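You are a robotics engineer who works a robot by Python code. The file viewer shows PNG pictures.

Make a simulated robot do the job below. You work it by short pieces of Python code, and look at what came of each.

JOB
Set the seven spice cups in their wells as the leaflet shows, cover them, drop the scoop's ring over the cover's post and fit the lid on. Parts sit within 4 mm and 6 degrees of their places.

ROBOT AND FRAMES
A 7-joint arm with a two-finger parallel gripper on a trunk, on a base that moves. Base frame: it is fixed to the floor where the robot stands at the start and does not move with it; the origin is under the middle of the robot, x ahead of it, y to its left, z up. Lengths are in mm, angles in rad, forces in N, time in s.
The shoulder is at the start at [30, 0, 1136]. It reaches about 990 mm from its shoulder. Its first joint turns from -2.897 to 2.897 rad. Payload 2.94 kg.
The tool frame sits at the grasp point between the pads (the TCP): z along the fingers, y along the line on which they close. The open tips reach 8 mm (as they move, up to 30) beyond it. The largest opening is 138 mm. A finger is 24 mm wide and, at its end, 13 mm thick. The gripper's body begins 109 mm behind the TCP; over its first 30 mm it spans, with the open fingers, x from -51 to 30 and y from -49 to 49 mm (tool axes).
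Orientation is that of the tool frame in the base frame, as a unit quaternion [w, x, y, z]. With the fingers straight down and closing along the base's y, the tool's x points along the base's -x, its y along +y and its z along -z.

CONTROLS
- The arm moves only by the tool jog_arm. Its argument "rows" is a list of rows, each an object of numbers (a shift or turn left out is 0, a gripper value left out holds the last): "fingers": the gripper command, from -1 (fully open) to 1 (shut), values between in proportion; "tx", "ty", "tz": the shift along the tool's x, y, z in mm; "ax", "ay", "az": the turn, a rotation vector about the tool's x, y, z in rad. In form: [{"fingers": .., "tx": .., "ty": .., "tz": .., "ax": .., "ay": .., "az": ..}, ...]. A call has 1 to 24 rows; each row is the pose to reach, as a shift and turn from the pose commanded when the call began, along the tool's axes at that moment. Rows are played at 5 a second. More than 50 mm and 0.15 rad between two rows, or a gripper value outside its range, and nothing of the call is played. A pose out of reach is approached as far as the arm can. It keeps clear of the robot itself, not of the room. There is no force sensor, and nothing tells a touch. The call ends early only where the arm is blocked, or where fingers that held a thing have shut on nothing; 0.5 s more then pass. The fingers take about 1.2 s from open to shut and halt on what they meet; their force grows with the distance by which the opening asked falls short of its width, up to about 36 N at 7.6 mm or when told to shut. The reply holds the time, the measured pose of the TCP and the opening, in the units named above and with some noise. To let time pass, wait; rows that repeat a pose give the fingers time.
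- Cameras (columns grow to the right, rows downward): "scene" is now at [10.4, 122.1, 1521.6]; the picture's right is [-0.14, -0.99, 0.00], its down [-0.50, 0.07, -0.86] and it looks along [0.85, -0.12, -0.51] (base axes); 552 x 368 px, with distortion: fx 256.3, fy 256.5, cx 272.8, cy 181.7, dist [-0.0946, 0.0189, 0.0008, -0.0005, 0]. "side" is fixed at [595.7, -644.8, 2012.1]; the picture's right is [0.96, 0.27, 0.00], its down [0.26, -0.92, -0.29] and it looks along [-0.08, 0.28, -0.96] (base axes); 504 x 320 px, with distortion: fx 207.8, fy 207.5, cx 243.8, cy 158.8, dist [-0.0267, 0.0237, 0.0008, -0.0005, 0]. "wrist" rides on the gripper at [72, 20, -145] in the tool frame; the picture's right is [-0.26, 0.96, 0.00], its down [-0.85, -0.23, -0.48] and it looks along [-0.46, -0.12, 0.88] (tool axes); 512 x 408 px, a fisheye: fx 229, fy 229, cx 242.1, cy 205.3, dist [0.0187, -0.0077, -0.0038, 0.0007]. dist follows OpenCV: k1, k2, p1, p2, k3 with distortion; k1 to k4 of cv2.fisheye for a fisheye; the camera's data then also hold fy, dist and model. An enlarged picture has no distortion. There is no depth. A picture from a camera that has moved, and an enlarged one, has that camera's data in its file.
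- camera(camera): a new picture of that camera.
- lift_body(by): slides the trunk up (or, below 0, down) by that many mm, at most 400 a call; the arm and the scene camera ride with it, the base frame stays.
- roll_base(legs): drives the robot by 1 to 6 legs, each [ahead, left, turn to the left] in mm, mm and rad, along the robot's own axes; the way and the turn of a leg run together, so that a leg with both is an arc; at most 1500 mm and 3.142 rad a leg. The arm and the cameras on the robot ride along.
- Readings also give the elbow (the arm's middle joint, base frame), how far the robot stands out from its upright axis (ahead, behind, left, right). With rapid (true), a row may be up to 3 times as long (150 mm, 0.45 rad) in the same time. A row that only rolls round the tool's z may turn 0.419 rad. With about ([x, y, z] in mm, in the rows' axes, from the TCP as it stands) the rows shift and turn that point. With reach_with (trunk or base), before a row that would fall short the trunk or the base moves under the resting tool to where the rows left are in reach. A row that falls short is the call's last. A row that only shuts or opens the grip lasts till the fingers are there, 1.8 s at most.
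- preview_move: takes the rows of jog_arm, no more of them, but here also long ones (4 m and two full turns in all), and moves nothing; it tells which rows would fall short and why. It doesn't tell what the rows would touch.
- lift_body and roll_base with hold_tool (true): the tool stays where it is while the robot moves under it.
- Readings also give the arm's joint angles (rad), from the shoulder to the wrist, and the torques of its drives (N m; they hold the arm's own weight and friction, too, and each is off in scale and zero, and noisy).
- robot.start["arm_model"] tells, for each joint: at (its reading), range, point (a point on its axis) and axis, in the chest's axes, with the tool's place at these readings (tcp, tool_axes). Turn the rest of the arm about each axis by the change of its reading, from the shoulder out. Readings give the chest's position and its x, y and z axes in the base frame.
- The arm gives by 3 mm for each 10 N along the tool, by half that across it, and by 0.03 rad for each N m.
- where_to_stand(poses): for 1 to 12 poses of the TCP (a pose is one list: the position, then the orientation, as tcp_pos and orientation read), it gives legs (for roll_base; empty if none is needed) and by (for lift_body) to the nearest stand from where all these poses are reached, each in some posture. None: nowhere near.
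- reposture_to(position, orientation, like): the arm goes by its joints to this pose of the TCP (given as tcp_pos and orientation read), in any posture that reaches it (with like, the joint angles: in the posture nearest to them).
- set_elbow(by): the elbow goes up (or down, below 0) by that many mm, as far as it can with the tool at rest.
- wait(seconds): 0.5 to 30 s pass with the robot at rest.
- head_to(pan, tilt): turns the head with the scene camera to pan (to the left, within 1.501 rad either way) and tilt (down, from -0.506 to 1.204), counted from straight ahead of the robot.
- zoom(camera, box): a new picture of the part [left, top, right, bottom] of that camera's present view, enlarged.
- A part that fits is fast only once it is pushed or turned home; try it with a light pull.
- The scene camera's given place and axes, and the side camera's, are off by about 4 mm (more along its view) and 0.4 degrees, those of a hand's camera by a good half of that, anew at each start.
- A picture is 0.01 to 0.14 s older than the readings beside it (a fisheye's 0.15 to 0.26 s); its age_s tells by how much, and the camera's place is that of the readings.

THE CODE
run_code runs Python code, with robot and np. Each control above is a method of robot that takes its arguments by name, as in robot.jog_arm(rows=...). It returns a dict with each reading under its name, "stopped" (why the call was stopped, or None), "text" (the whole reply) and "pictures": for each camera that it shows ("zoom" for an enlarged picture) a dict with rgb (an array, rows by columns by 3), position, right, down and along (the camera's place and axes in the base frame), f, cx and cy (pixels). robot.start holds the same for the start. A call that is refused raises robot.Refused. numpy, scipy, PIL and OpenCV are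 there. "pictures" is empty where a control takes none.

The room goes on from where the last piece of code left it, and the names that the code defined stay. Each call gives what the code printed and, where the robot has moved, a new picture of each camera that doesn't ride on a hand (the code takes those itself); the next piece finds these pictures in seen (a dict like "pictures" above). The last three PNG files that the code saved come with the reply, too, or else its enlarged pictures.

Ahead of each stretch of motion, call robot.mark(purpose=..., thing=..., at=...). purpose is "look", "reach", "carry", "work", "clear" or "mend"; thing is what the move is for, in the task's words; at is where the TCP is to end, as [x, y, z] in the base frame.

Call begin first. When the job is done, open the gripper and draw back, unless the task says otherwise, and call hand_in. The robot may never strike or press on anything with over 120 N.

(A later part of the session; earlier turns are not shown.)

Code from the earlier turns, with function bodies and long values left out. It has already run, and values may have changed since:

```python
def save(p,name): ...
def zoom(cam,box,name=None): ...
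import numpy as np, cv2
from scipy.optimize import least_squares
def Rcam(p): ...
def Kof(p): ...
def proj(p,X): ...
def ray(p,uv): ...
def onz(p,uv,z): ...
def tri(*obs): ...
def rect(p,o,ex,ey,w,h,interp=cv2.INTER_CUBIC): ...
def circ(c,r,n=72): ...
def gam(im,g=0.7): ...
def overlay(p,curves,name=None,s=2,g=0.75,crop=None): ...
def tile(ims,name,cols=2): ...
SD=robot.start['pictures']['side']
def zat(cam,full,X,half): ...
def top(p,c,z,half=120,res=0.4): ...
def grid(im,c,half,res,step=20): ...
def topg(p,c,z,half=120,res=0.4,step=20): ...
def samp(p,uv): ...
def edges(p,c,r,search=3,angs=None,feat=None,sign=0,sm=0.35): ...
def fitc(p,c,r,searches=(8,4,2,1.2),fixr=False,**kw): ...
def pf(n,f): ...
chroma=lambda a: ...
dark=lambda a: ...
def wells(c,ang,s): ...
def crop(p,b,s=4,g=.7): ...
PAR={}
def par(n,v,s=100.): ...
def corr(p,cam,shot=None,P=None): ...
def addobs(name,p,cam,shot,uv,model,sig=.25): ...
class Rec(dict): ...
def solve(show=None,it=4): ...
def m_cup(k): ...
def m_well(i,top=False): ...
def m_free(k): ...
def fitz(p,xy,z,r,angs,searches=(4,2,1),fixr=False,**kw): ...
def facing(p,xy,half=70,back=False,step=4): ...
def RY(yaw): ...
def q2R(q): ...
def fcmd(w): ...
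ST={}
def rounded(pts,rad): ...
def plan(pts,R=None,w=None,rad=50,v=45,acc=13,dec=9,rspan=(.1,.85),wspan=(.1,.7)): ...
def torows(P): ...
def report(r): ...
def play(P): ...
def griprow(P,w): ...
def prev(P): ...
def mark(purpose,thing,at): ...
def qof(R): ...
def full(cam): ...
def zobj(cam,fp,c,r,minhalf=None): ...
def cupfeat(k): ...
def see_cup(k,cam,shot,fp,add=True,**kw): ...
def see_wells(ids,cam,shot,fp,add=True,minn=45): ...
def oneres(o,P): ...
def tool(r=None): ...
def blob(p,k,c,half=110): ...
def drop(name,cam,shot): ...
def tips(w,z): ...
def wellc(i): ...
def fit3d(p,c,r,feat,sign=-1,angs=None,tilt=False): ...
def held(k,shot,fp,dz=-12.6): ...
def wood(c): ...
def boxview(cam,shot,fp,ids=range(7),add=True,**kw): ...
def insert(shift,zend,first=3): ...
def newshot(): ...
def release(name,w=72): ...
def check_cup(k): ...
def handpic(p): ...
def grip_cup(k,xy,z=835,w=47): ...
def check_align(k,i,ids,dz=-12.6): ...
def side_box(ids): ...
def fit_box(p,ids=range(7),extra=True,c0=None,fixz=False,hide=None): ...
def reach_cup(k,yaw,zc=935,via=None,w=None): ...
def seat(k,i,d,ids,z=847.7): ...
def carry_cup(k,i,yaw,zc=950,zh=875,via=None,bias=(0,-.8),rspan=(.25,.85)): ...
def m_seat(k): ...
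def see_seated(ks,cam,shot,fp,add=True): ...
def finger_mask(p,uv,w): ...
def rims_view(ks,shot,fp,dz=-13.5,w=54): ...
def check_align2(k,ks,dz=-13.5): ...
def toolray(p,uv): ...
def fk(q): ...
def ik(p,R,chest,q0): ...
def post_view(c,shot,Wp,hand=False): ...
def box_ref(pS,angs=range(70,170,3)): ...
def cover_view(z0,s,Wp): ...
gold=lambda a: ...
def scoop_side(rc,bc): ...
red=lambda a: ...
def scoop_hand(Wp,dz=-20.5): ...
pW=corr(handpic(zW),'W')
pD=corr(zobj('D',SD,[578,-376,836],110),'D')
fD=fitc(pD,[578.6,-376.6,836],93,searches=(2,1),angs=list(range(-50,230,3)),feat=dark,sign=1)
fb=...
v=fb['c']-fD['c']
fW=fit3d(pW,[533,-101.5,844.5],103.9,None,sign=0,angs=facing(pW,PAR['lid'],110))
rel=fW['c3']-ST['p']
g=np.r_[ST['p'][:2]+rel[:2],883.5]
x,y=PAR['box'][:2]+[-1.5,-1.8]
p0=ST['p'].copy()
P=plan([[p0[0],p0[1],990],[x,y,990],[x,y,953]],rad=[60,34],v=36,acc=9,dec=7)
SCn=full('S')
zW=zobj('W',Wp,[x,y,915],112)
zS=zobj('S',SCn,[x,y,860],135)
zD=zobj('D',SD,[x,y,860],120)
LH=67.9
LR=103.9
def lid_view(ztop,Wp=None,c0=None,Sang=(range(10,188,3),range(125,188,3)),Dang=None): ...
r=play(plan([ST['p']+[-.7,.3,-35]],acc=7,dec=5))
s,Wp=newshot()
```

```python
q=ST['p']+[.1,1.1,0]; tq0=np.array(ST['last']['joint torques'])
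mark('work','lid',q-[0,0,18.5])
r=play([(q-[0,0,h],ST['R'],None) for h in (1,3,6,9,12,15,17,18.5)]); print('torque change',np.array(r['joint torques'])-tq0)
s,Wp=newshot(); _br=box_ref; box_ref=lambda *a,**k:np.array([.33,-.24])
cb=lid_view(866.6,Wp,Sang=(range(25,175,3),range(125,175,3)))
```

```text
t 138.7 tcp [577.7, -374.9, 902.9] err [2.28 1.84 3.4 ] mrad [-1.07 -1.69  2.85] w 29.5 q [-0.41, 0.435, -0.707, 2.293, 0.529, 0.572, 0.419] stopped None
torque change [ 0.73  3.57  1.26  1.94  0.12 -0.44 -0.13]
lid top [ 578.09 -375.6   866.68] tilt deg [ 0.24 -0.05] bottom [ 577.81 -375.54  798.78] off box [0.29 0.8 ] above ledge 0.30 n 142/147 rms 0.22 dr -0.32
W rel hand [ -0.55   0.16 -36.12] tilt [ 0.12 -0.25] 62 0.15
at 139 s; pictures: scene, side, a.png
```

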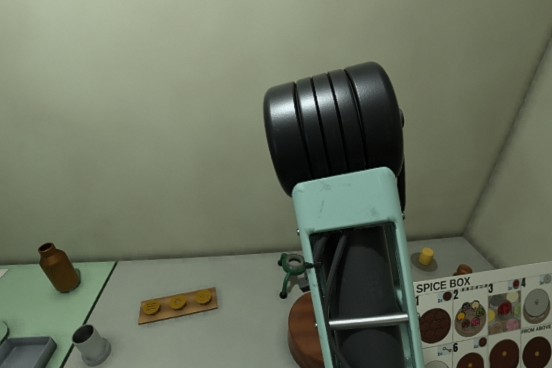

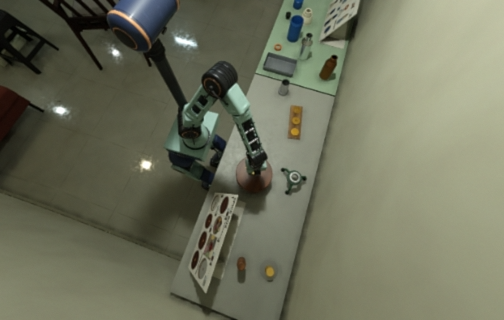

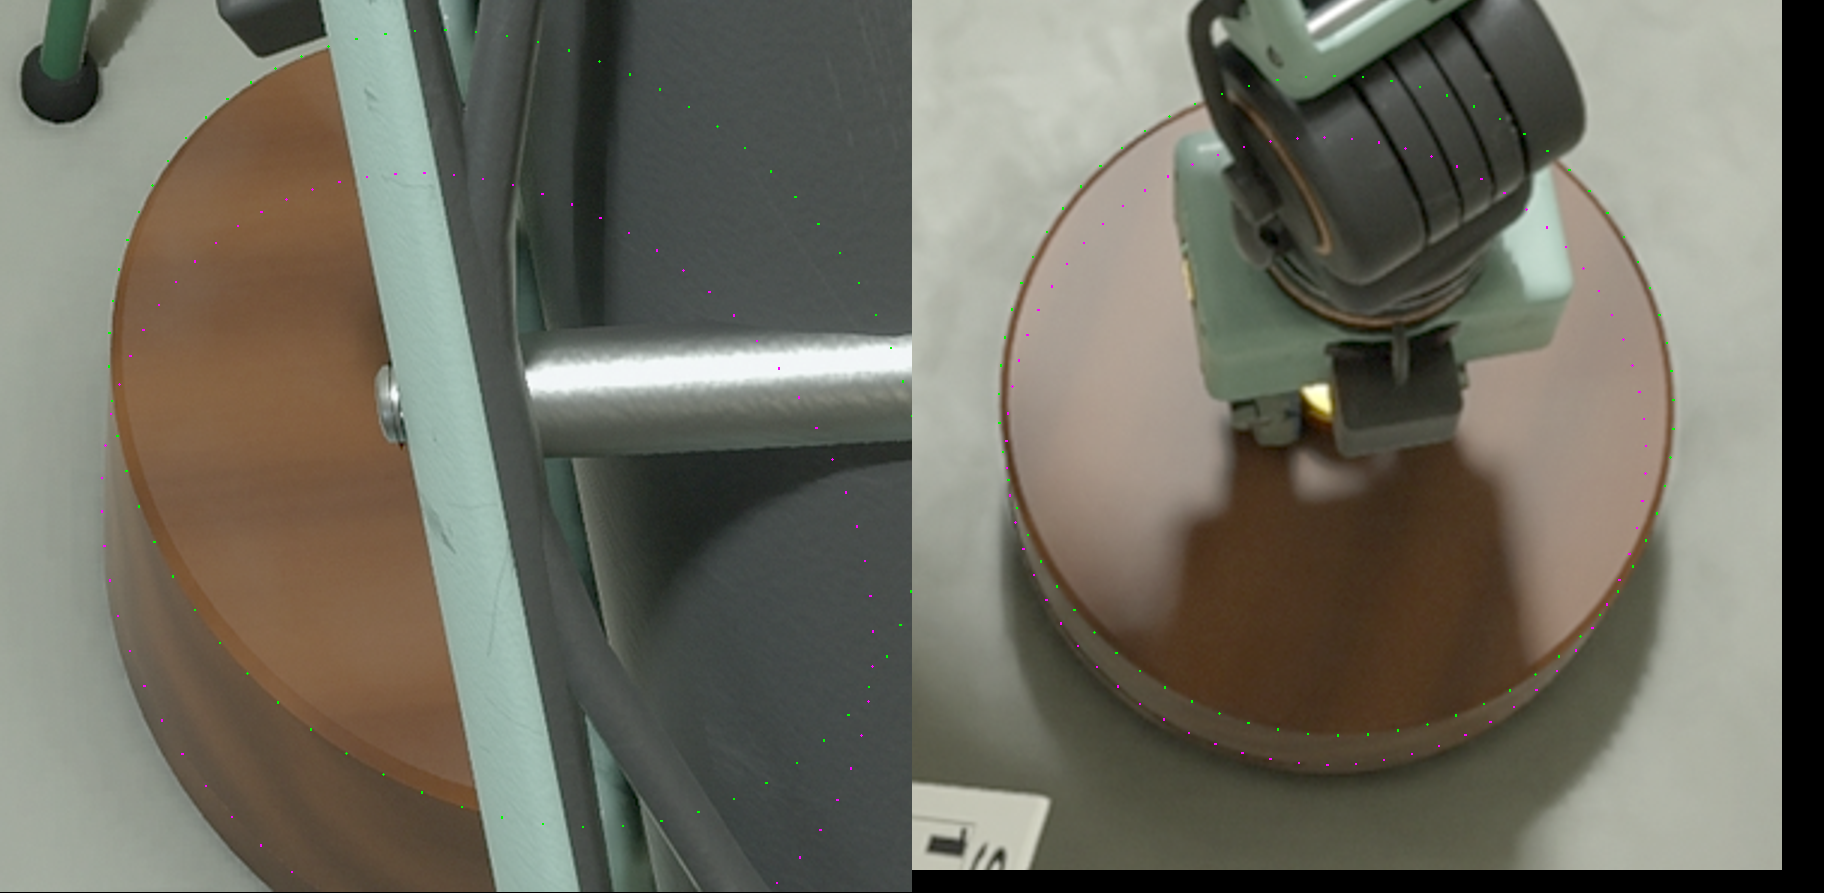

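```python
p0=ST['p'].copy(); end=np.array([520,-290,1030.])
mark('clear','lid',end)
P=[(p0+[0,0,3],ST['R'],None),(p0+[0,0,3],ST['R'],70)]
ST['p']=p0+[0,0,3]; P+=plan([[p0[0],p0[1],985],end],w=138,rad=45,wspan=(.3,1)); ST['p']=p0
prev(P); r=play(P)
cb=lid_view(866.6,None,Sang=(range(-120,20,3),range(215,260,3)),Dang=list(range(0,360,4)))
s,Wp=newshot(); SCn=full('S')
tile([crop(zobj('W',Wp,[578,-376,830],135),[0,0,512,512],2,.6).resize((900,900)),crop(zobj('S',SCn,[578,-376,830],135),[60,0,500,372],2,.6)],'b.png')
D3=full('D'); tile([crop(SD,[160,0,370,320],3),crop(D3,[160,0,370,320],3)],'c.png')
```

```text
11 rows: every row is in reach
t 141.6 tcp [519.7, -288.7, 1028.9] err [-0.3  1.3 -1.1] mrad [-1.07 -1.69  2.85] w 137.9 q [-0.906, -0.168, -0.806, 2.372, -0.161, 0.89, 1.33] stopped None
lid top [ 578.22 -375.57  867.14] tilt deg [ 0.41 -0.14] bottom [ 577.74 -375.4   799.24] off box [0.22 0.94] above ledge 0.76 n 153/157 rms 0.14 dr -0.31
at 142 s; pictures: scene, side, a.png, b.png, c.png
```

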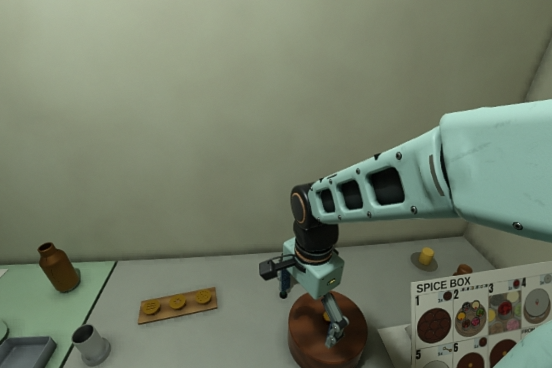

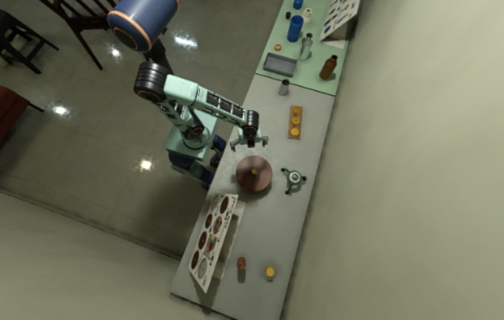

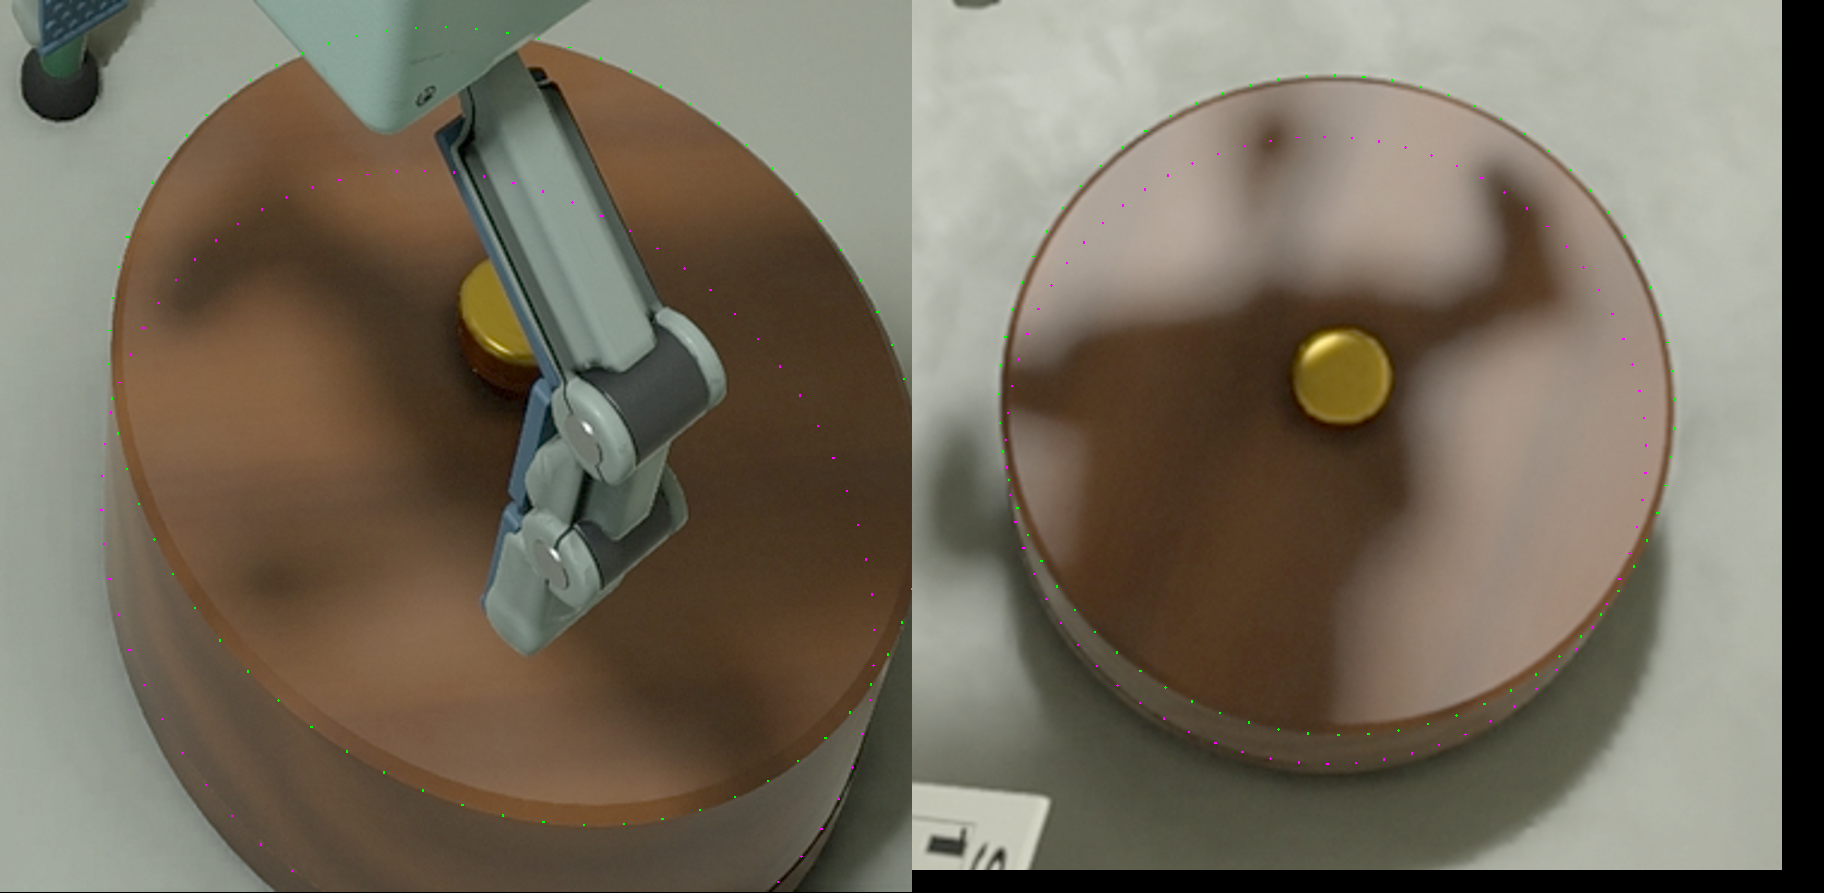

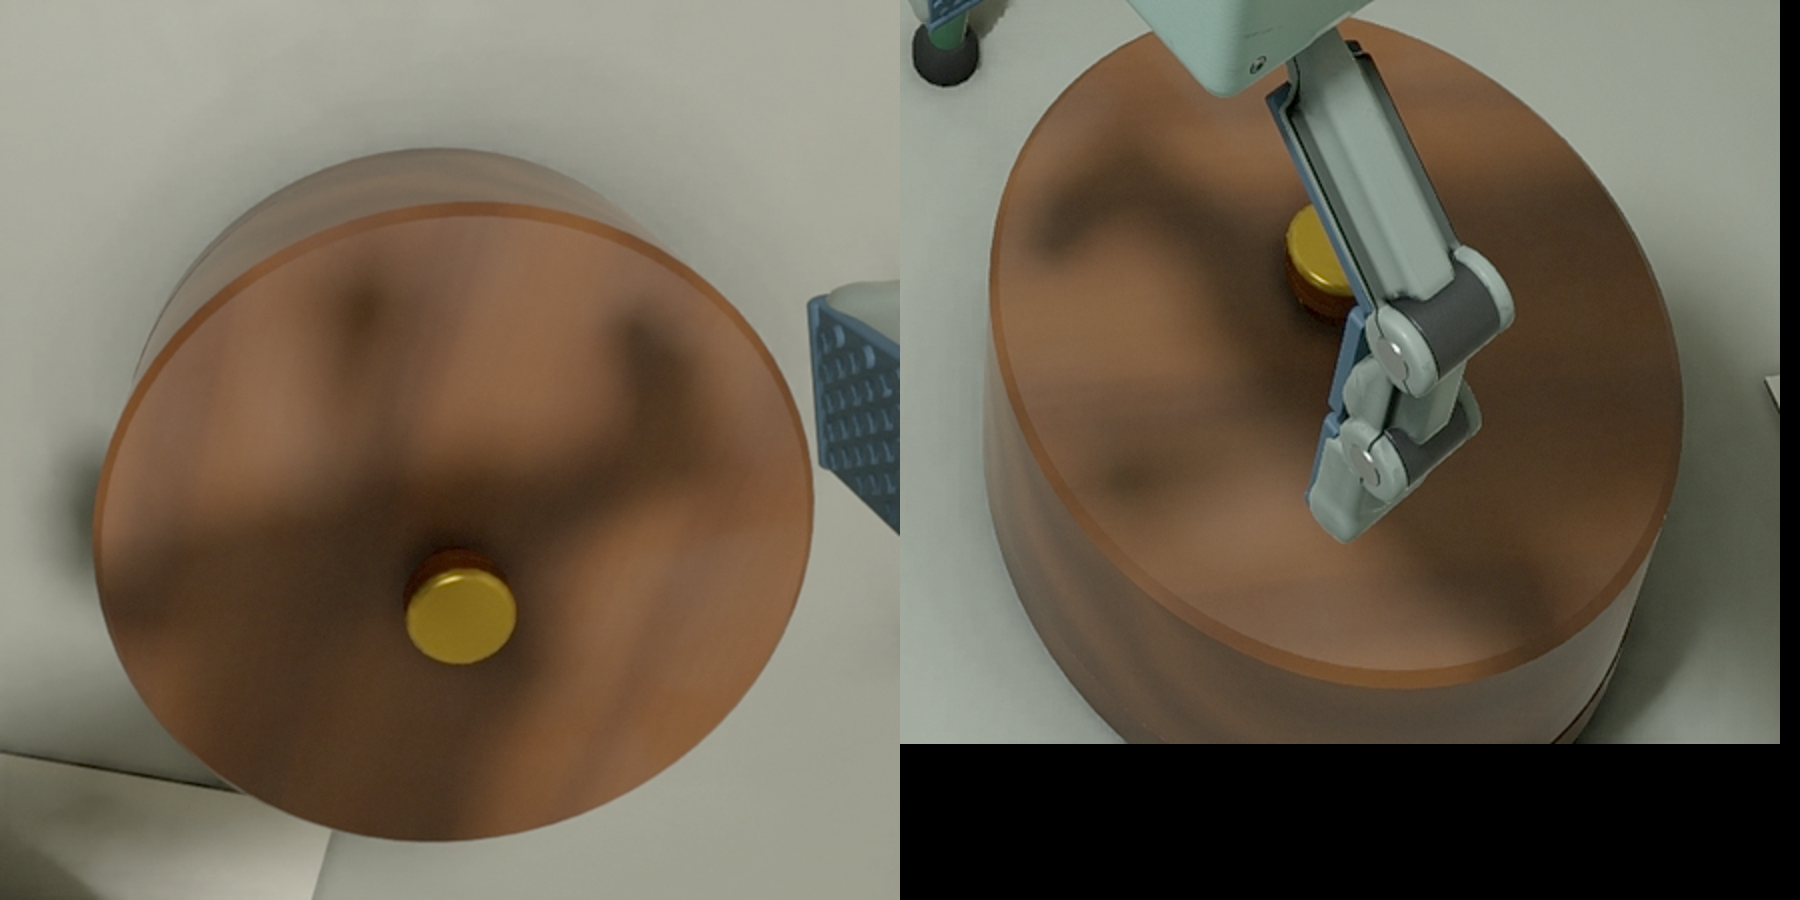

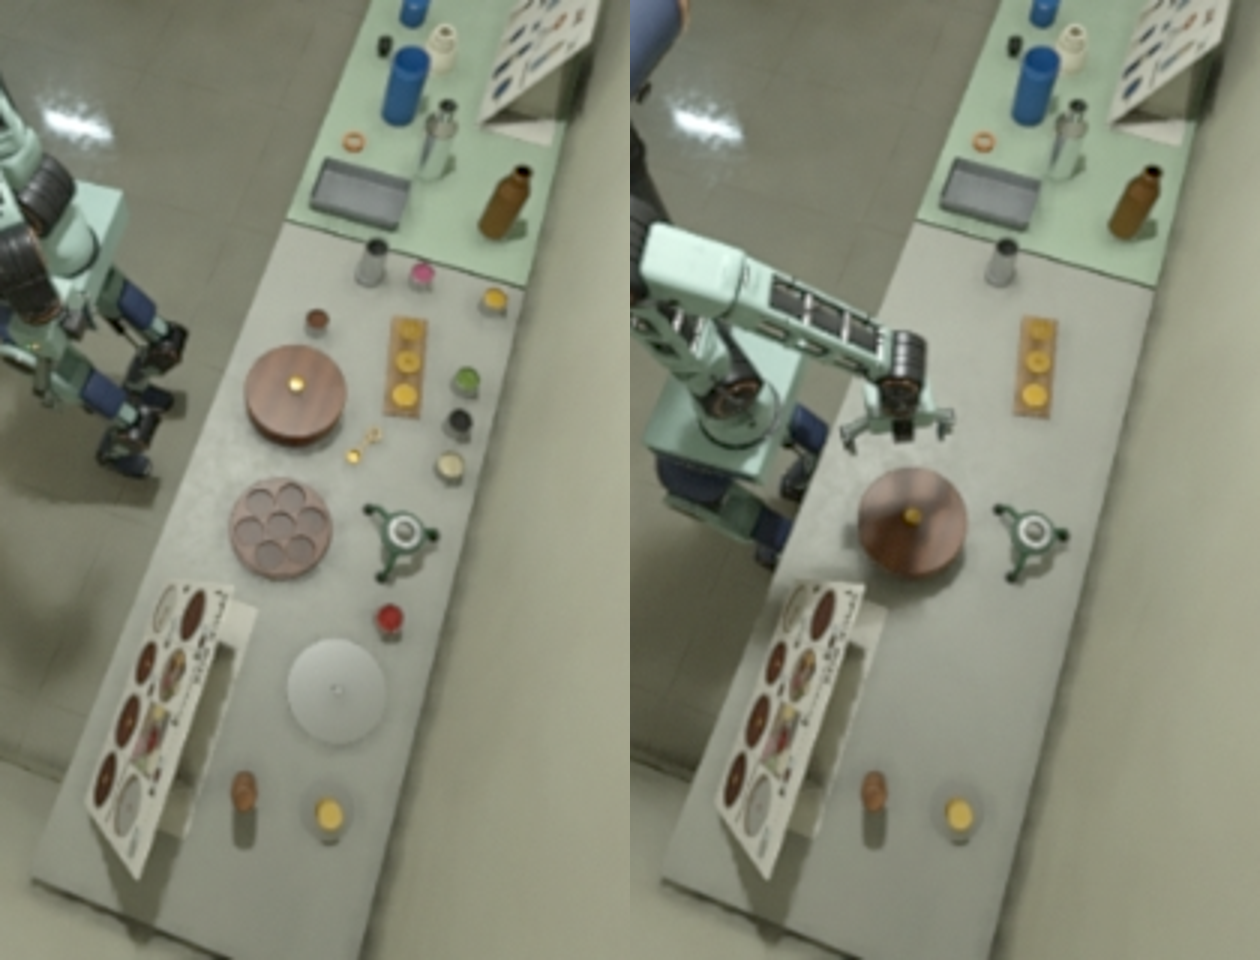

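Request:
hand_in()

```text
Handed in.
```

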